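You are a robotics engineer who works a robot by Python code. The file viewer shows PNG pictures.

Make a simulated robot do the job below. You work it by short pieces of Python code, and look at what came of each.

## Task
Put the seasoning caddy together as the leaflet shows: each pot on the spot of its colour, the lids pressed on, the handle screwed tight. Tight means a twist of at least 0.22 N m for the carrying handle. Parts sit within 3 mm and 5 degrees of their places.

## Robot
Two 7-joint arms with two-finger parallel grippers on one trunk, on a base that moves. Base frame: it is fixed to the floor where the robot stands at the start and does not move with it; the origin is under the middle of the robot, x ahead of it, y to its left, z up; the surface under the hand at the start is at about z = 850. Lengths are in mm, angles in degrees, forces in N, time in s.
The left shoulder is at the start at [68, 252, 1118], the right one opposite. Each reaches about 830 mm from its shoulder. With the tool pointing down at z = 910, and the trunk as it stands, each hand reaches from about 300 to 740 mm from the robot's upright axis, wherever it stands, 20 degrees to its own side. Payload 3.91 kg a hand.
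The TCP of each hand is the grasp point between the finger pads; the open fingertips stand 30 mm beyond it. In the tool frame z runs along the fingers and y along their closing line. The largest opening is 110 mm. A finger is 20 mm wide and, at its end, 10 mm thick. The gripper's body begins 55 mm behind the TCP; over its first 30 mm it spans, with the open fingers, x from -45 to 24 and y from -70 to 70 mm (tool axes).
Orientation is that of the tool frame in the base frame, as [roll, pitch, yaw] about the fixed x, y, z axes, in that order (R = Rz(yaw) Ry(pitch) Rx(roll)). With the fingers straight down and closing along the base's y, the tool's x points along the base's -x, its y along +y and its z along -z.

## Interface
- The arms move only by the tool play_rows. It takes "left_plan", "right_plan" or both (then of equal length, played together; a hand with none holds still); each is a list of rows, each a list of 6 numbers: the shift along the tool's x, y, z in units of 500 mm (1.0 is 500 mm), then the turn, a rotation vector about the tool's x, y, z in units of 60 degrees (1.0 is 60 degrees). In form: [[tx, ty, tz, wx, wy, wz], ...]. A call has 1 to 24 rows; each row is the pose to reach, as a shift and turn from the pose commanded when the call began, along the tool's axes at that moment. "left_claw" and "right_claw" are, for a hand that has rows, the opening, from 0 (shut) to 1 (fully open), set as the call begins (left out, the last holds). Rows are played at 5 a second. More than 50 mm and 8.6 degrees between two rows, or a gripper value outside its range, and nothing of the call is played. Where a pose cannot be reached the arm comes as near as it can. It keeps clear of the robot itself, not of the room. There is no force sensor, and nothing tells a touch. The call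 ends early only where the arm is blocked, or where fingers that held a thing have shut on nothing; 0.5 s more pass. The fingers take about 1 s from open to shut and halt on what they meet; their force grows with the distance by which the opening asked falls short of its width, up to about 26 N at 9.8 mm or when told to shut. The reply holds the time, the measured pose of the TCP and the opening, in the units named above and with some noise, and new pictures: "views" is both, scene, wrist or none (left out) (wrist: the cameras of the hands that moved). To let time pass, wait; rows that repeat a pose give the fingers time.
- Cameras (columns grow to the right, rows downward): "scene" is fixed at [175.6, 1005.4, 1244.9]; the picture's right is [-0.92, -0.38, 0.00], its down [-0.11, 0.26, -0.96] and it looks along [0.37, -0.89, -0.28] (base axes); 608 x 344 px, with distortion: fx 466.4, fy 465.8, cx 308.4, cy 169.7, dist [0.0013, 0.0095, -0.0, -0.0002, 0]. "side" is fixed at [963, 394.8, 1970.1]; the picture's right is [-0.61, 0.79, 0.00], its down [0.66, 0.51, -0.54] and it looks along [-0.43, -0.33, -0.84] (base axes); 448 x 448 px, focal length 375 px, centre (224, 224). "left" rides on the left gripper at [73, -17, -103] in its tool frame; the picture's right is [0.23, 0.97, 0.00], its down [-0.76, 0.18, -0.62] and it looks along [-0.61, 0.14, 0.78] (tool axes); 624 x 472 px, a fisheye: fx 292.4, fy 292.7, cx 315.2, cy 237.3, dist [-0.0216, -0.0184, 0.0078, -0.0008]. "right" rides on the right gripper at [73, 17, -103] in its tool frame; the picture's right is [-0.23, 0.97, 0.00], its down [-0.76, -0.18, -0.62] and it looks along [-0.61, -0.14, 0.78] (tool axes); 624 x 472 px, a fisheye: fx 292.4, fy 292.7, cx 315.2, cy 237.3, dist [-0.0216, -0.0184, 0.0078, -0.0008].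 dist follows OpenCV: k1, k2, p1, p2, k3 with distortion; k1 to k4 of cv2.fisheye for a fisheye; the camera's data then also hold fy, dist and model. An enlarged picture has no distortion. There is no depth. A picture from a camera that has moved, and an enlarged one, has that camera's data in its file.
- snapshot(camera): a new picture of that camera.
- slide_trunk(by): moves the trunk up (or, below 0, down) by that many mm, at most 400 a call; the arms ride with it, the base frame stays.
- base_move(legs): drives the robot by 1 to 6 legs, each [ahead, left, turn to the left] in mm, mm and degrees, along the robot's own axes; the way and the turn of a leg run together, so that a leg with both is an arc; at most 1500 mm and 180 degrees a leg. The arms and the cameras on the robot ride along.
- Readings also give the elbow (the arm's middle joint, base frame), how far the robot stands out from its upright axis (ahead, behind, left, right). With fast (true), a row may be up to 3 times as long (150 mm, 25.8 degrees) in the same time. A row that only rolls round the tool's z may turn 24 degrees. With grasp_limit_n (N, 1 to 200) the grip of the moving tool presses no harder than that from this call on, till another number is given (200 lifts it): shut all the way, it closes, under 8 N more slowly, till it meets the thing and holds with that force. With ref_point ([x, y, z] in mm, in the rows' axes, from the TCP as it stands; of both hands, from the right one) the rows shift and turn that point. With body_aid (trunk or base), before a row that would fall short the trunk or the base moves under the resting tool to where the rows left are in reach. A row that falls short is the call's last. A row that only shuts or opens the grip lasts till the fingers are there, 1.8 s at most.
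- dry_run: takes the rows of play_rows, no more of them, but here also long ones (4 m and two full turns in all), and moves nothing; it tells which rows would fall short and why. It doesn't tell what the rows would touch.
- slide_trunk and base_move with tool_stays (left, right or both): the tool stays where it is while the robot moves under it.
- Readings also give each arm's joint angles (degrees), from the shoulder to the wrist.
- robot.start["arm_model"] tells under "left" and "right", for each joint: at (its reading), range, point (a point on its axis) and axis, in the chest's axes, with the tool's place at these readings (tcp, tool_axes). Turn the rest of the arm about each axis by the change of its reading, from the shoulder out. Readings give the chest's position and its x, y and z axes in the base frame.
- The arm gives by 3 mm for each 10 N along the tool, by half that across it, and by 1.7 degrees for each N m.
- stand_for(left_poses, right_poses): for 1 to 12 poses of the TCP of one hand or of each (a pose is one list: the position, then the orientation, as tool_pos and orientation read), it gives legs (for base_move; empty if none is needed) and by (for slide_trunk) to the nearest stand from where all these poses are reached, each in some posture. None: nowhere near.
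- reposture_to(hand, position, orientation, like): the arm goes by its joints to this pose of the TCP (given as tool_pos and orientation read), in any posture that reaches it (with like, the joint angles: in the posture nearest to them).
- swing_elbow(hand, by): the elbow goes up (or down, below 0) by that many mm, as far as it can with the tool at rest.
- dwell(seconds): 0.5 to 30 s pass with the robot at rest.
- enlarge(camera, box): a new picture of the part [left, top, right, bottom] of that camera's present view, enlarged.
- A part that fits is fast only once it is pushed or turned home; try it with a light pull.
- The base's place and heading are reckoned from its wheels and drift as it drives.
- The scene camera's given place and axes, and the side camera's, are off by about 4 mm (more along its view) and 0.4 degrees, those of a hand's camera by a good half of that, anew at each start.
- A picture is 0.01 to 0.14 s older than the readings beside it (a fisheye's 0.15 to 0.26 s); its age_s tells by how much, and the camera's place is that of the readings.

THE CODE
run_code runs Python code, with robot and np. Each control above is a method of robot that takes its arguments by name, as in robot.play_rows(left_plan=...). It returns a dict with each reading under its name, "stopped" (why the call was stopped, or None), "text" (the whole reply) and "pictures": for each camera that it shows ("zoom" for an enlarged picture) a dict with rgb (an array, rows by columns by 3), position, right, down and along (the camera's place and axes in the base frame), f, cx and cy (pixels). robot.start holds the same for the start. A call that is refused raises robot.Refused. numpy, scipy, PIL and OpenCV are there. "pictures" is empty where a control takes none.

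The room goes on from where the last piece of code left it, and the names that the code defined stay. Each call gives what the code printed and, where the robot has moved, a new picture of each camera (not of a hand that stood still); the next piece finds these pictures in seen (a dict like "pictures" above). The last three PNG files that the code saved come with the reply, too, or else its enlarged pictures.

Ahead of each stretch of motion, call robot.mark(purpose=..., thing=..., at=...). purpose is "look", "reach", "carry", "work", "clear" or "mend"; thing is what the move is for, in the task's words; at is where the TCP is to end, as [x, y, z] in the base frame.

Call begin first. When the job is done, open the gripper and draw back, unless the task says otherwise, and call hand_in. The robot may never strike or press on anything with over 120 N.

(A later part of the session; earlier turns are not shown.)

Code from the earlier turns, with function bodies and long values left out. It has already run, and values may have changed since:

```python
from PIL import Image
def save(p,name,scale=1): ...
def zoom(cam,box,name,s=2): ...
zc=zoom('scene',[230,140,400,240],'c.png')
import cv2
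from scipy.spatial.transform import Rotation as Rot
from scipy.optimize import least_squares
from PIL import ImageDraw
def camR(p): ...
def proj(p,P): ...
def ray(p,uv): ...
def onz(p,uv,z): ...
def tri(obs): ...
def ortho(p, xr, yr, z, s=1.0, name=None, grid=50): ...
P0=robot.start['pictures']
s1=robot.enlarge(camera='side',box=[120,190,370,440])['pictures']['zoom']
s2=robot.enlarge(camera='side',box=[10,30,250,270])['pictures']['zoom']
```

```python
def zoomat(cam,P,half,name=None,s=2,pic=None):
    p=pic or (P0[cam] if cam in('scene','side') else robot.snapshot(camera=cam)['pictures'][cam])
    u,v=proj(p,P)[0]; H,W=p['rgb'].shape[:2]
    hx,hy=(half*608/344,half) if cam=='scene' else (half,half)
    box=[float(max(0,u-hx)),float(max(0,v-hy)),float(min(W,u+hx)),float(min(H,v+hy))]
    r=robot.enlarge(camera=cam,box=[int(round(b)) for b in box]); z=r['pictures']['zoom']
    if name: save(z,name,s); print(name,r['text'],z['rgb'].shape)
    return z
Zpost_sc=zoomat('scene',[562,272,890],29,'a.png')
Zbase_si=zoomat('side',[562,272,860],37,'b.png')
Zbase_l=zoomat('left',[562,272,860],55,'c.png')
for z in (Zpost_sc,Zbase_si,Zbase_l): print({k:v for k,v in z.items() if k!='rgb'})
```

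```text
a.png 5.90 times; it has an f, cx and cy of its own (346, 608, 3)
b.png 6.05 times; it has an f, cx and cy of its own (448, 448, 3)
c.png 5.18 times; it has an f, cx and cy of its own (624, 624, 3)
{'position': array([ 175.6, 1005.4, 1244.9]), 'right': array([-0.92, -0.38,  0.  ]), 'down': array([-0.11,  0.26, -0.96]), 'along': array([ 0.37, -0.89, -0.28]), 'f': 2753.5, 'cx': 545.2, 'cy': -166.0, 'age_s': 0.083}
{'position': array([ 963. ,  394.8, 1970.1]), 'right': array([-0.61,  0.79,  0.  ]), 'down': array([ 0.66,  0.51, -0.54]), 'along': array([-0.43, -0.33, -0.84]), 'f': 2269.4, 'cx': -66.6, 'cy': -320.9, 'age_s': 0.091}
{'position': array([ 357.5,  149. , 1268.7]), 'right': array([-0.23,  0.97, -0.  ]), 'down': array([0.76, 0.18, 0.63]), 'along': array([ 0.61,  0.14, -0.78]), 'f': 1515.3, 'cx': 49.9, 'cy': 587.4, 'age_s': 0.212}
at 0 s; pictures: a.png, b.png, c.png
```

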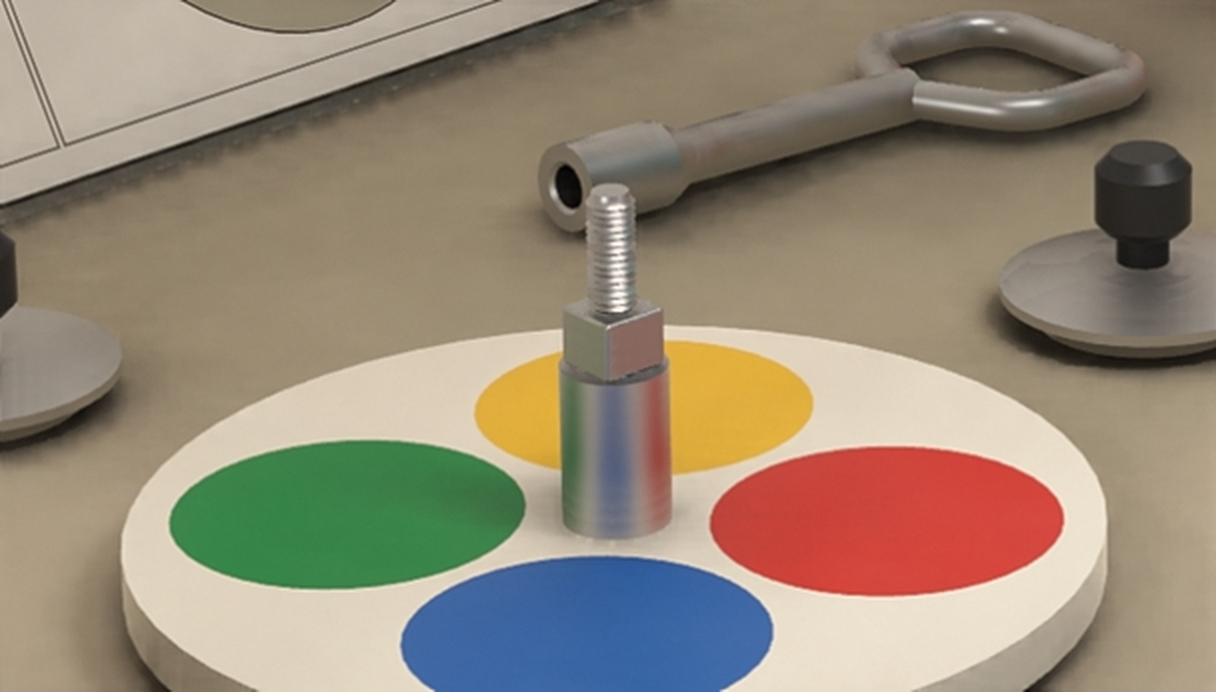

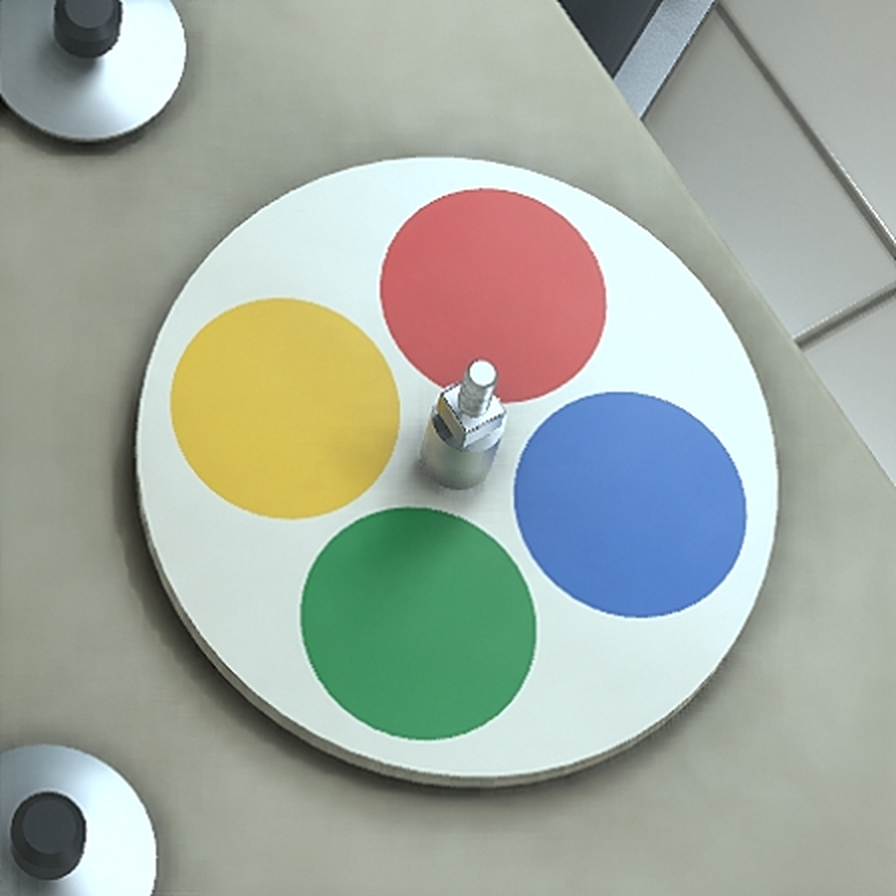

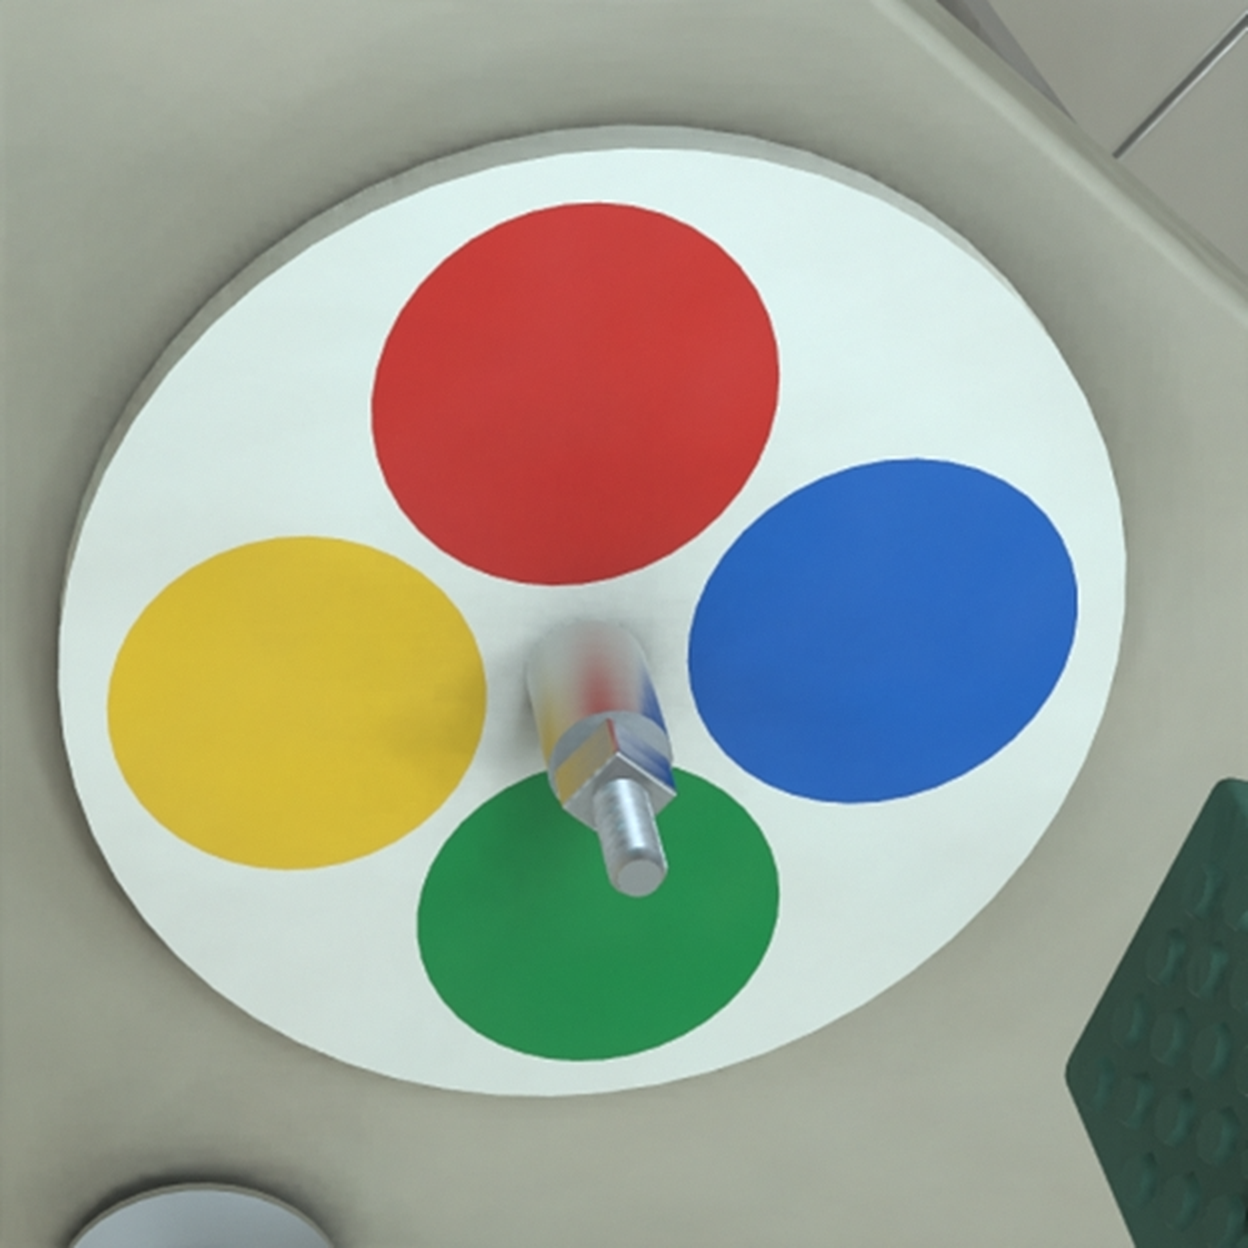

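```python
from scipy.ndimage import gaussian_filter1d
def samp(p,P):
    sh=P.shape[:-1]; uv=proj(p,P.reshape(-1,3))-0.5
    im=np.asarray(p['rgb']).astype('f4'); H,W=im.shape[:2]
    ok=((uv[:,0]>1)&(uv[:,0]<W-2)&(uv[:,1]>1)&(uv[:,1]<H-2)).reshape(sh)
    return cv2.remap(im,uv[:,0].reshape(sh).astype('f4'),uv[:,1].reshape(sh).astype('f4'),cv2.INTER_LINEAR),ok
def fitcirc(p,c,r,win=4,angs=None,fixr=False,it=3,pol=0,tol=0.35,ret=False):
    c=np.array(c,float); a=np.radians(np.arange(0,360,3) if angs is None else np.asarray(angs,float))
    for k in range(it):
        w=win if k==0 else max(min(win,1.0),win/2**k)
        rs=r+np.linspace(-w-0.6,w+0.6,int((2*w+1.2)/0.05)+1)
        P=c+np.stack([np.outer(np.cos(a),rs),np.outer(np.sin(a),rs),np.zeros((len(a),len(rs)))],-1)
        I,ok=samp(p,P); G=gaussian_filter1d(I,4,axis=1,order=1)
        g=np.linalg.norm(G,axis=2) if np.isscalar(pol) and pol==0 else (G@(np.ones(3)*pol if np.isscalar(pol) else np.asarray(pol,float)))
        g[:,:12]=0; g[:,-12:]=0
        j=g.argmax(1); good=ok.all(1)&(j>12)&(j<len(rs)-13); pts=P[np.arange(len(a)),j,:2][good]
        f=lambda q: np.linalg.norm(pts-q[:2],axis=1)-(r if fixr else q[2])
        # ransac
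        best=None; rng=np.random.default_rng(0)
        for t in range(300):
            s=pts[rng.choice(len(pts),3,replace=False)]
            A=2*(s[1:]-s[0]); 
            if abs(np.linalg.det(A))<1e-3: continue
            cc=np.linalg.solve(A,(s[1:]**2).sum(1)-(s[0]**2).sum()); rr=np.linalg.norm(s[0]-cc)
            if abs(rr-r)>(0.6 if fixr else w) or np.linalg.norm(cc-c[:2])>1.5*w: continue
            n=(abs(np.linalg.norm(pts-cc,axis=1)-rr)<tol).sum()
            if best is None or n>best[0]: best=(n,cc,rr)
        q0=np.r_[best[1],best[2]] if best else np.r_[c[:2],r]
        s=least_squares(f,q0,loss='cauchy',f_scale=tol/2); c[:2]=s.x[:2]; r=r if fixr else s.x[2]
    n=(abs(s.fun)<tol).sum()
    return (c,r,n,pts) if ret else (c,round(r,2),int(n))
def overlay(p,name,circs=(),pts=(),lines=(),s=2):
    I=Image.fromarray(np.asarray(p['rgb']).astype('uint8')); I=I.resize((int(I.width*s),int(I.height*s)),Image.LANCZOS); D=ImageDraw.Draw(I)
    a=np.radians(np.arange(0,360,4))
    for cr in circs:
        c,r=cr[:2]; Rm=cr[2] if len(cr)>2 and np.ndim(cr[2])==2 else np.eye(3)
        for u,v in proj(p,np.asarray(c)+np.c_[r*np.cos(a),r*np.sin(a),0*a]@Rm.T)*s: D.ellipse([u-1,v-1,u+1,v+1],fill=(255,0,255))
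    for P in pts:
        u,v=proj(p,P)[0]*s; D.line([u-7,v,u+7,v],fill=(0,255,255)); D.line([u,v-7,u,v+7],fill=(0,255,255))
    for A,B in lines:
        uv=proj(p,np.linspace(A,B,10))*s; D.line([tuple(x) for x in uv],fill=(255,255,0))
    I.save(name)
Zbase_r=zoomat('right',[562,272,860],45)
Zbase_sc=zoomat('scene',[562,272,878],32)
spots0={'green':(602,288),'yellow':(577,230),'red':(520,256),'blue':(545,313)}
SP={}
for nm,z in (('side',Zbase_si),('left',Zbase_l),('right',Zbase_r),('scene',Zbase_sc)):
    for k,v in spots0.items():
        c,r,n=fitcirc(z,[*v,860],29,win=7); SP[nm,k]=(z,c,r); print(nm,k,c,r,n)
for k in spots0:
    print(k,tri([(SP[nm,k][0],proj(*SP[nm,k][:2])) for nm in('side','left','right','scene')]))
```

```text
side green [604.33 289.8  860.  ] 29.05 120
side yellow [579.22 232.33 860.  ] 29.06 120
side red [521.81 257.5  860.  ] 29.02 112
side blue [546.9  314.98 860.  ] 29.03 120
left green [605.35 290.05 860.  ] 29.16 109
left yellow [579.9  232.47 860.  ] 29.16 120
left red [522.22 257.75 860.  ] 29.12 120
left blue [547.63 315.29 860.  ] 29.13 120
right green [599.12 294.89 860.  ] 28.98 91
right yellow [573.49 237.12 860.  ] 29.03 117
right red [515.7  262.56 860.  ] 28.97 120
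right blue [541.28 320.4  860.  ] 28.98 101
scene green [602.29 288.36 860.  ] 28.75 115
scene yellow [576.7  232.06 860.  ] 28.74 93
scene red [519.79 257.13 860.  ] 28.69 118
scene blue [545.34 313.5  860.  ] 28.73 116
green (array([601.94, 290.67, 861.29]), array([2.8, 2.6, 4.6, 0.9]))
yellow (array([576.78, 233.45, 860.9 ]), array([2.8, 2.7, 4.8, 0.8]))
red (array([519.4 , 258.64, 860.93]), array([2.8, 2.6, 5. , 0.3]))
blue (array([544.57, 315.88, 861.32]), array([2.8, 2.6, 4.9, 0.5]))
at 0 s; pictures: 018_zoom.png, 019_zoom.png
```

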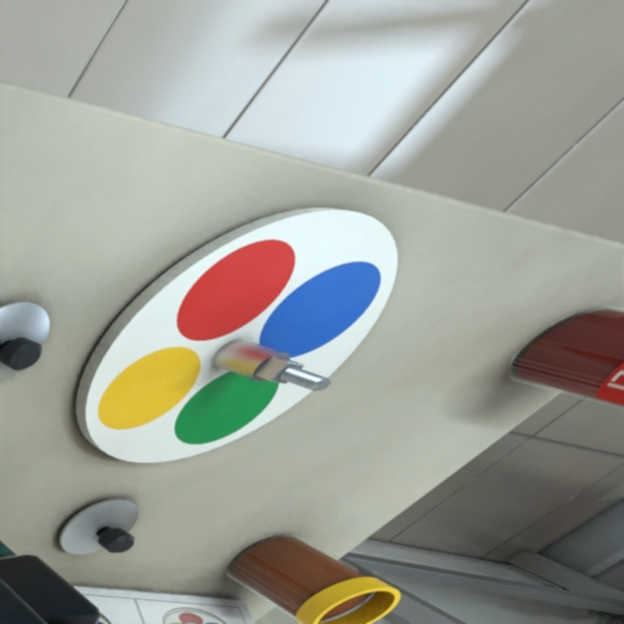

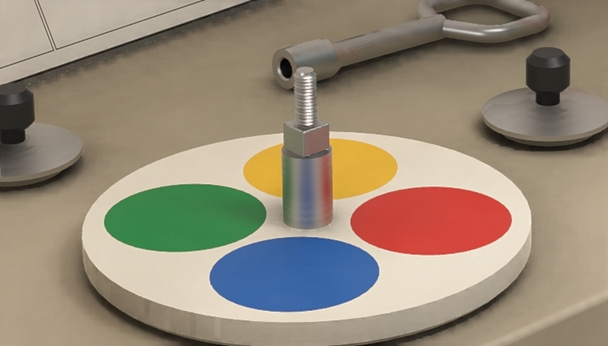

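```python
def Rof(o): return Rot.from_euler('xyz',o,degrees=True).as_matrix()
S=robot.start
r=robot.snapshot(camera='left'); print(r.keys(), r['text'])
FZ={}
ims=[]
for h in('left','right'):
    p=np.array(S[h+'_tool_pos']);R=Rof(S[h+'_orientation'])
    print(h,'cam in tool',R.T@(P0[h]['position']-p)); print((camR(P0[h])@R).round(4).tolist())
    row=[]
    for sg in(-1,1):
        z=zoomat(h,p+R@[0,sg*55,10],48); FZ[h,sg]=z; row.append(z['rgb'])
    ims.append(np.hstack(row))
    for sg in(-1,1):
        overlay(FZ[h,sg],f't{h}{sg}.png',pts=[p+R@[x,sg*55,zz] for x in(-10,0,10) for zz in(30,20,10,0)],s=1.3)
    Image.fromarray(np.hstack([np.array(Image.open(f't{h}{sg}.png')) for sg in(-1,1)])).save('f_'+h+'.png')
import os,glob
for f in glob.glob('tleft*')+glob.glob('tright*'): os.remove(f)
```

```text
dict_keys(['stopped', 'text', 'taken', 'pictures']) taken
left cam in tool [  74.   -18.3 -104.1]
[[0.2297, 0.9733, 0.0003], [-0.7596, 0.1794, -0.6251], [-0.6085, 0.1434, 0.7805]]
right cam in tool [  74.03   19.05 -102.07]
[[-0.2276, 0.9738, 0.0012], [-0.7613, -0.1772, -0.6237], [-0.6071, -0.1428, 0.7817]]
at 0 s; pictures: f_left.png, f_right.png
```

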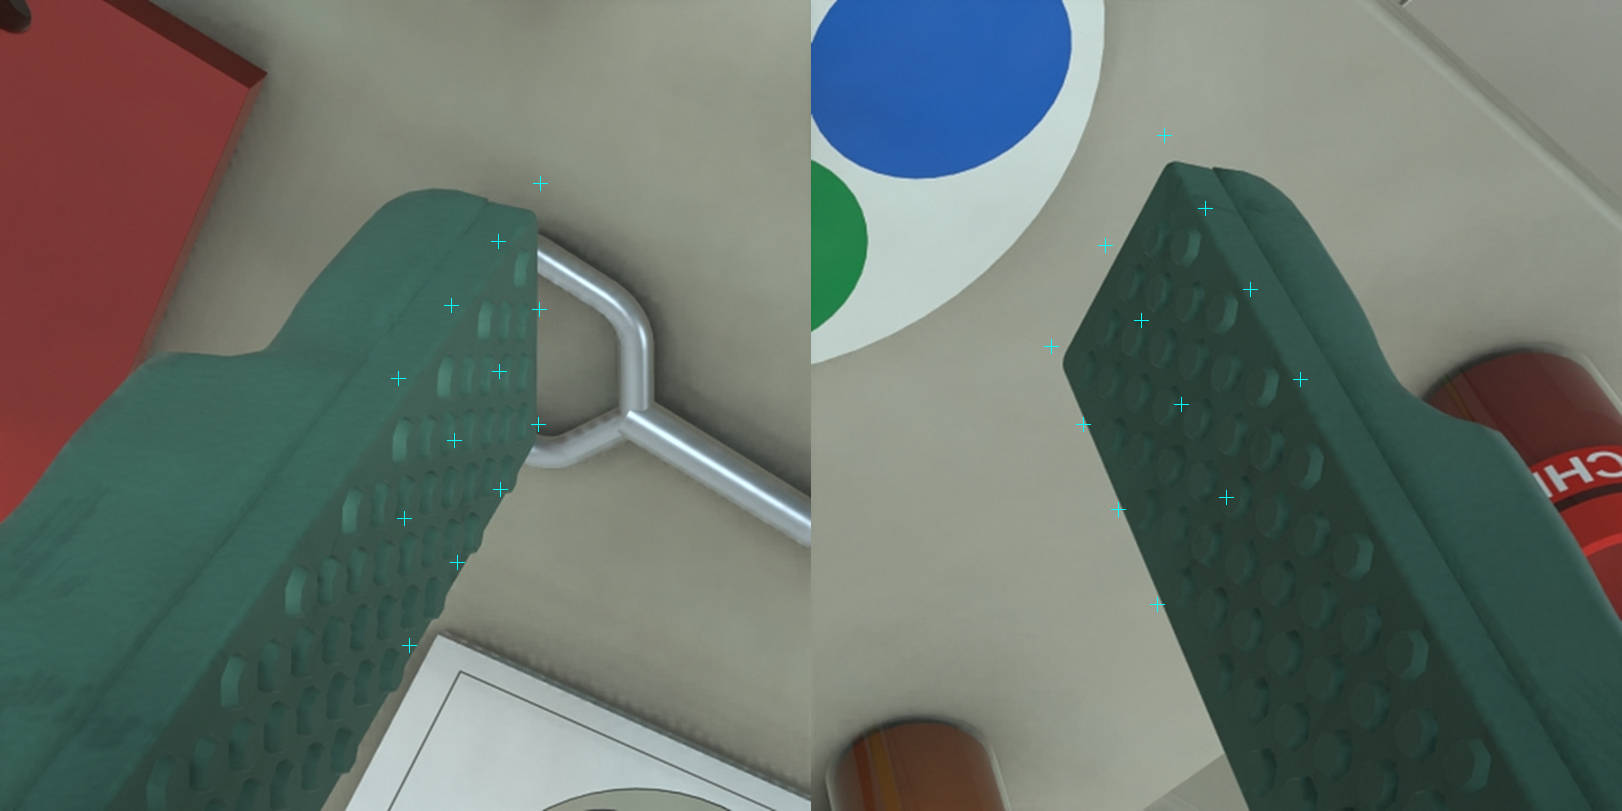

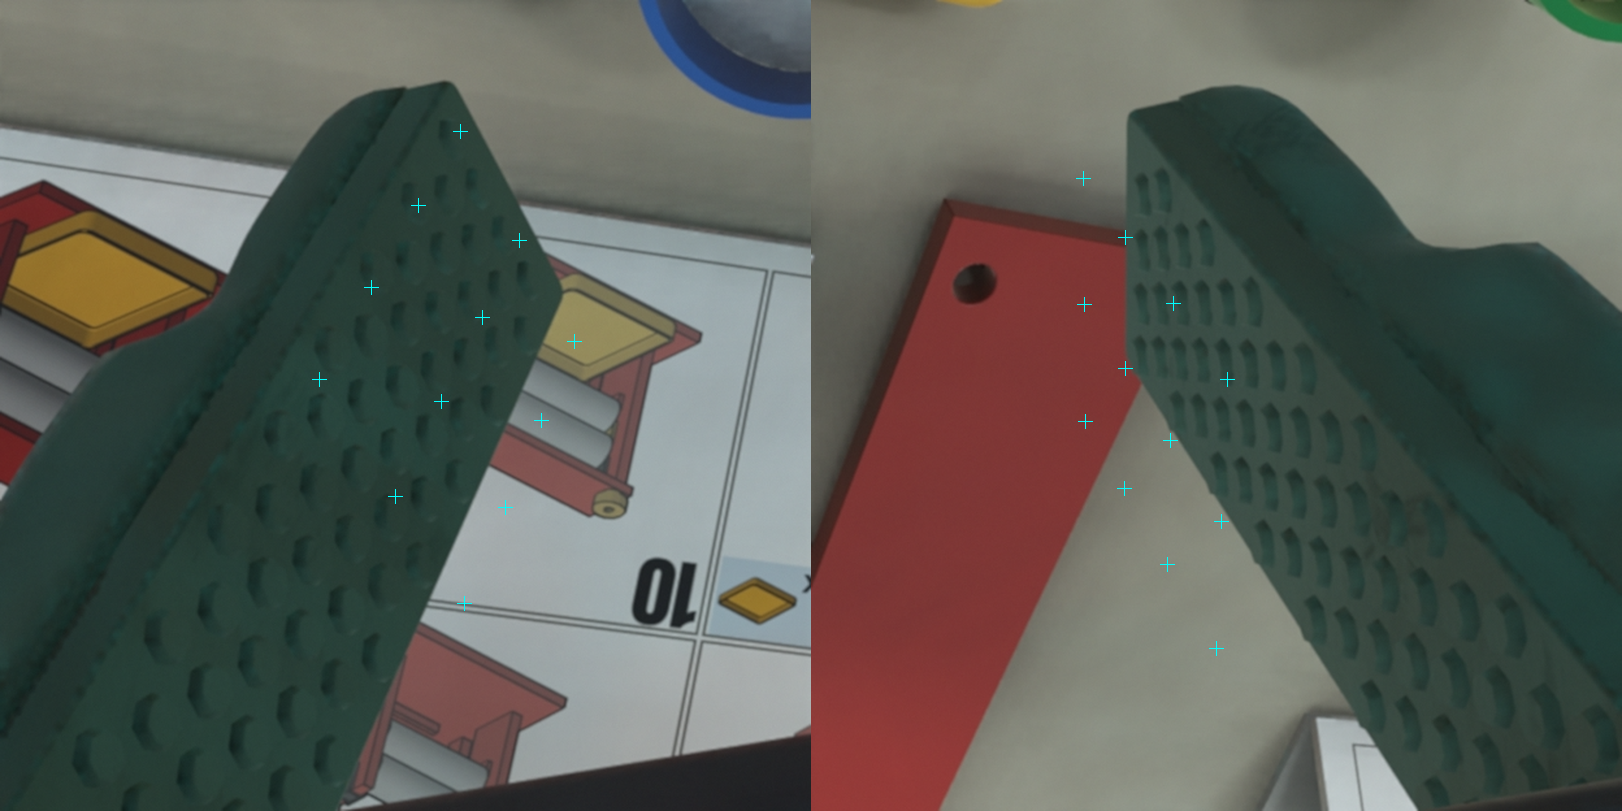

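```python
Zfr_r=zoomat('right',[468,-735,860],28,'a.png',1.6)
Zfr_si=zoomat('side',[440,-720,860],37,'b.png')
Zbl_si=zoomat('side',[420,-290,920],48,'c.png')
```

```text
a.png 4.34 times; it has an f, cx and cy of its own (624, 624, 3)
b.png 6.05 times; it has an f, cx and cy of its own (448, 448, 3)
c.png 4.67 times; it has an f, cx and cy of its own (448, 448, 3)
at 0 s; pictures: a.png, b.png, c.png
```

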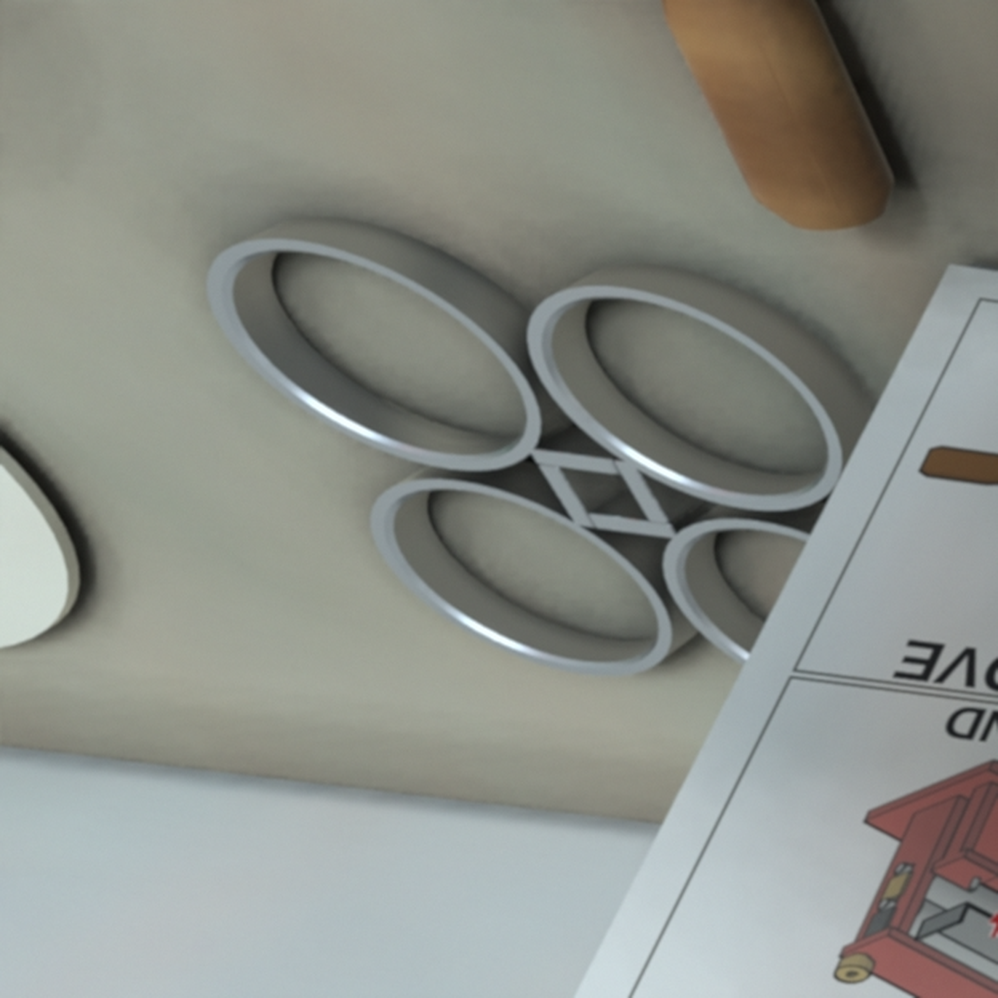

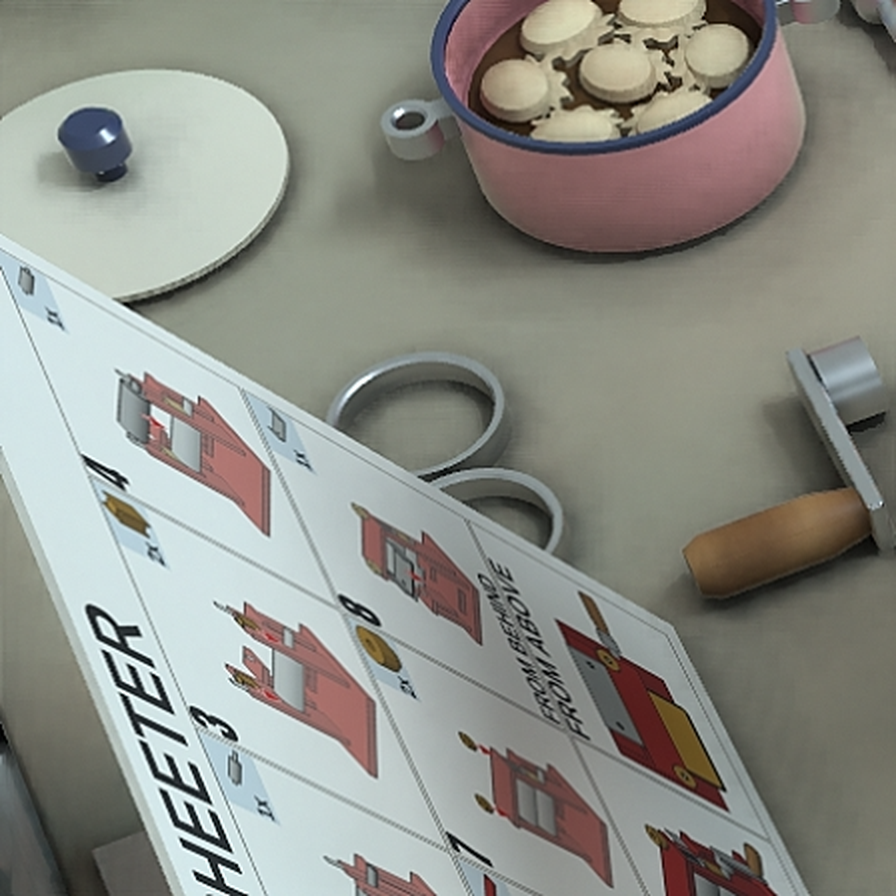

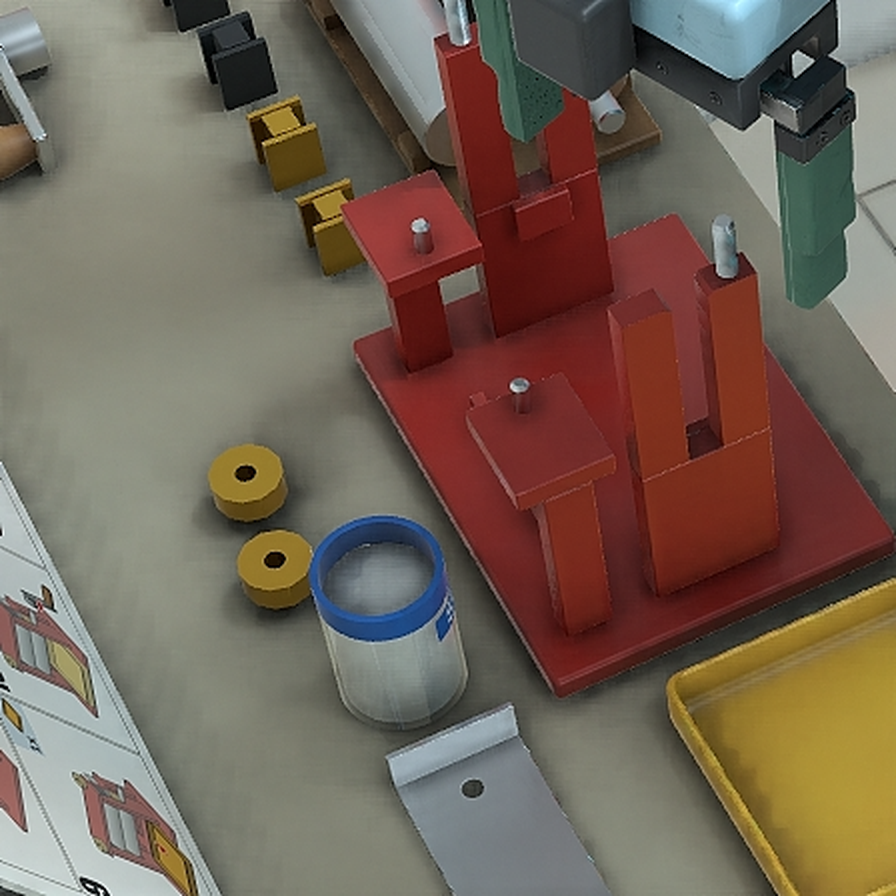

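```python
Zbl_r=zoomat('right',[400,-290,920],85,'a.png',2)
Zpots_sc=zoomat('scene',[690,450,885],52,'b.png')
Zbl_sc=zoomat('scene',[420,-280,950],45,'c.png')
```

```text
a.png 2.45 times; it has an f, cx and cy of its own (624, 624, 3)
b.png 3.31 times; it has an f, cx and cy of its own (346, 608, 3)
c.png 3.82 times; it has an f, cx and cy of its own (346, 608, 3)
at 0 s; pictures: a.png, b.png, c.png
```

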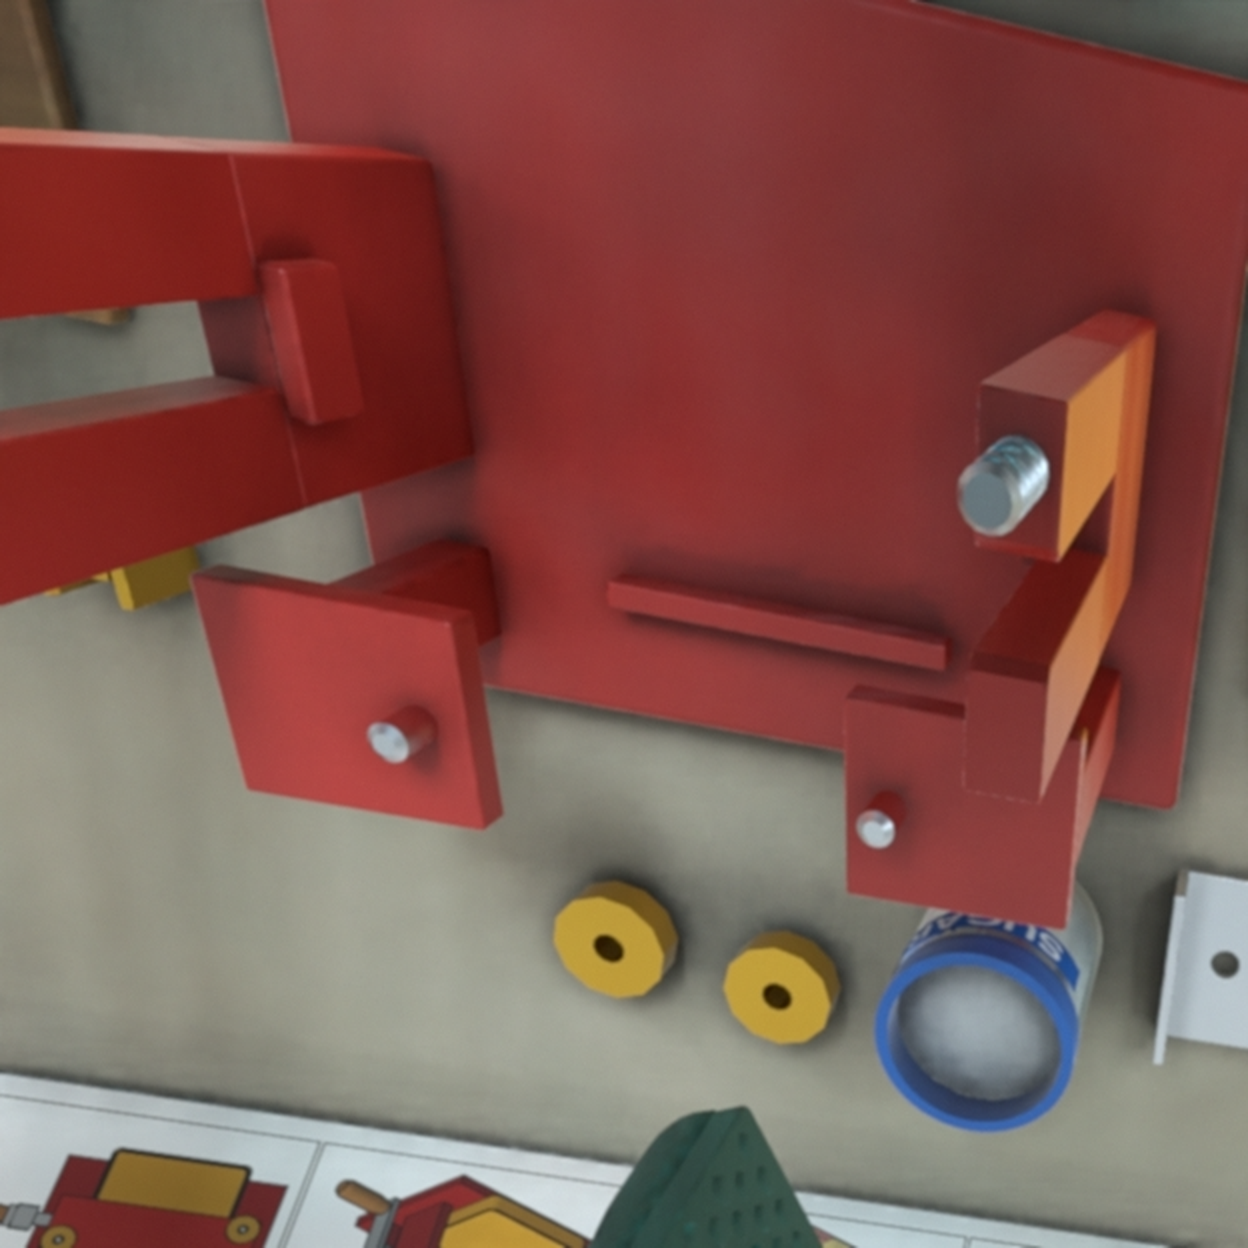

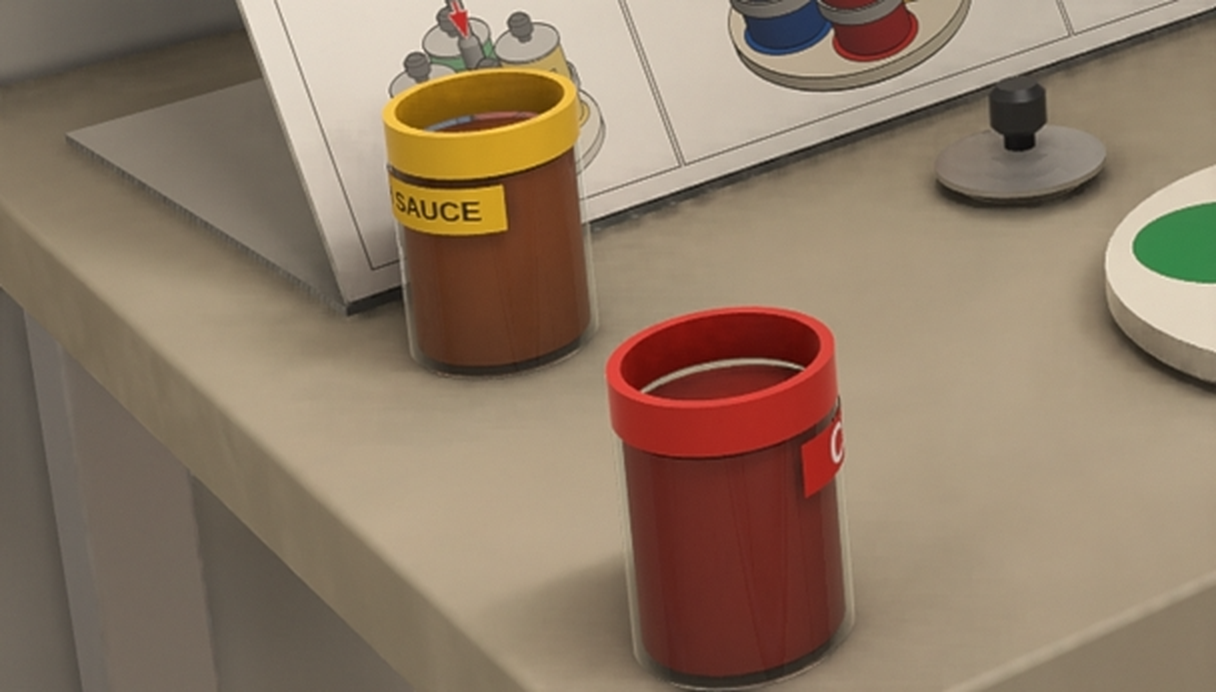

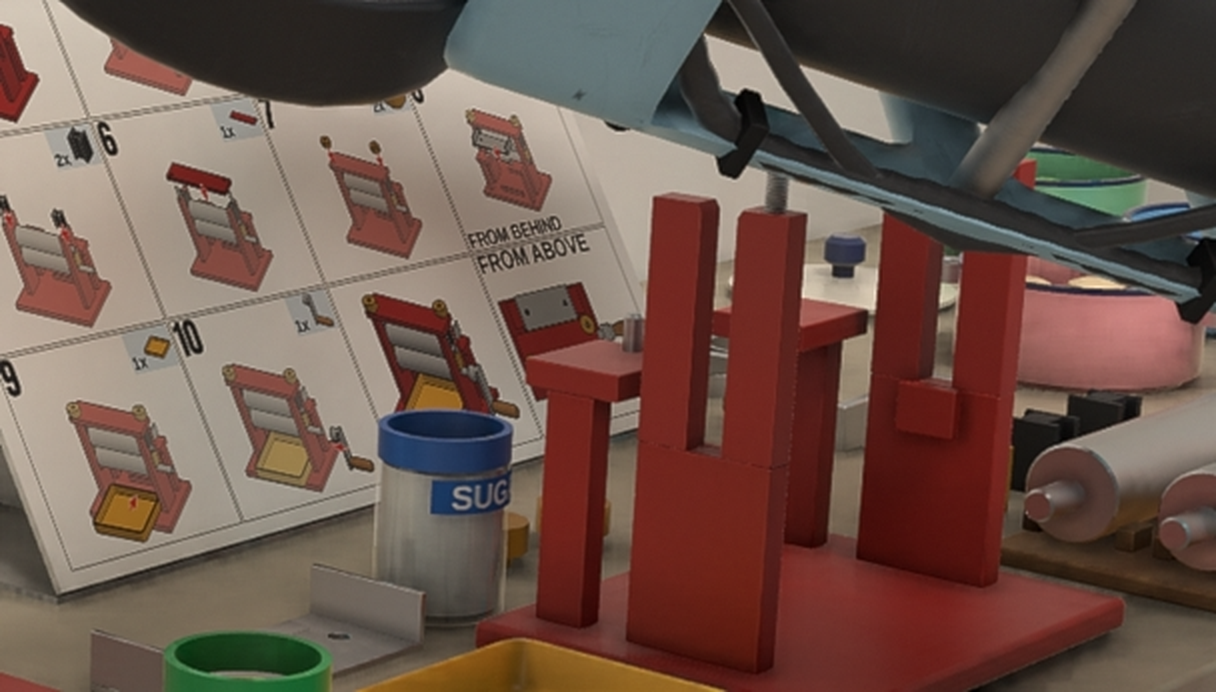

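```python
Zm_l=zoomat('left',[540,20,870],80,'a.png',2)
Zm_si=zoomat('side',[570,20,860],56,'b.png',2.5)
Zm_sc=zc
Zf_si=zoomat('side',[431,167,1150],37,'c.png',2)
```

```text
a.png 2.58 times; it has an f, cx and cy of its own (624, 624, 3)
b.png 4.00 times; it has an f, cx and cy of its own (448, 448, 3)
c.png 6.05 times; it has an f, cx and cy of its own (448, 448, 3)
at 0 s; pictures: a.png, b.png, c.png
```

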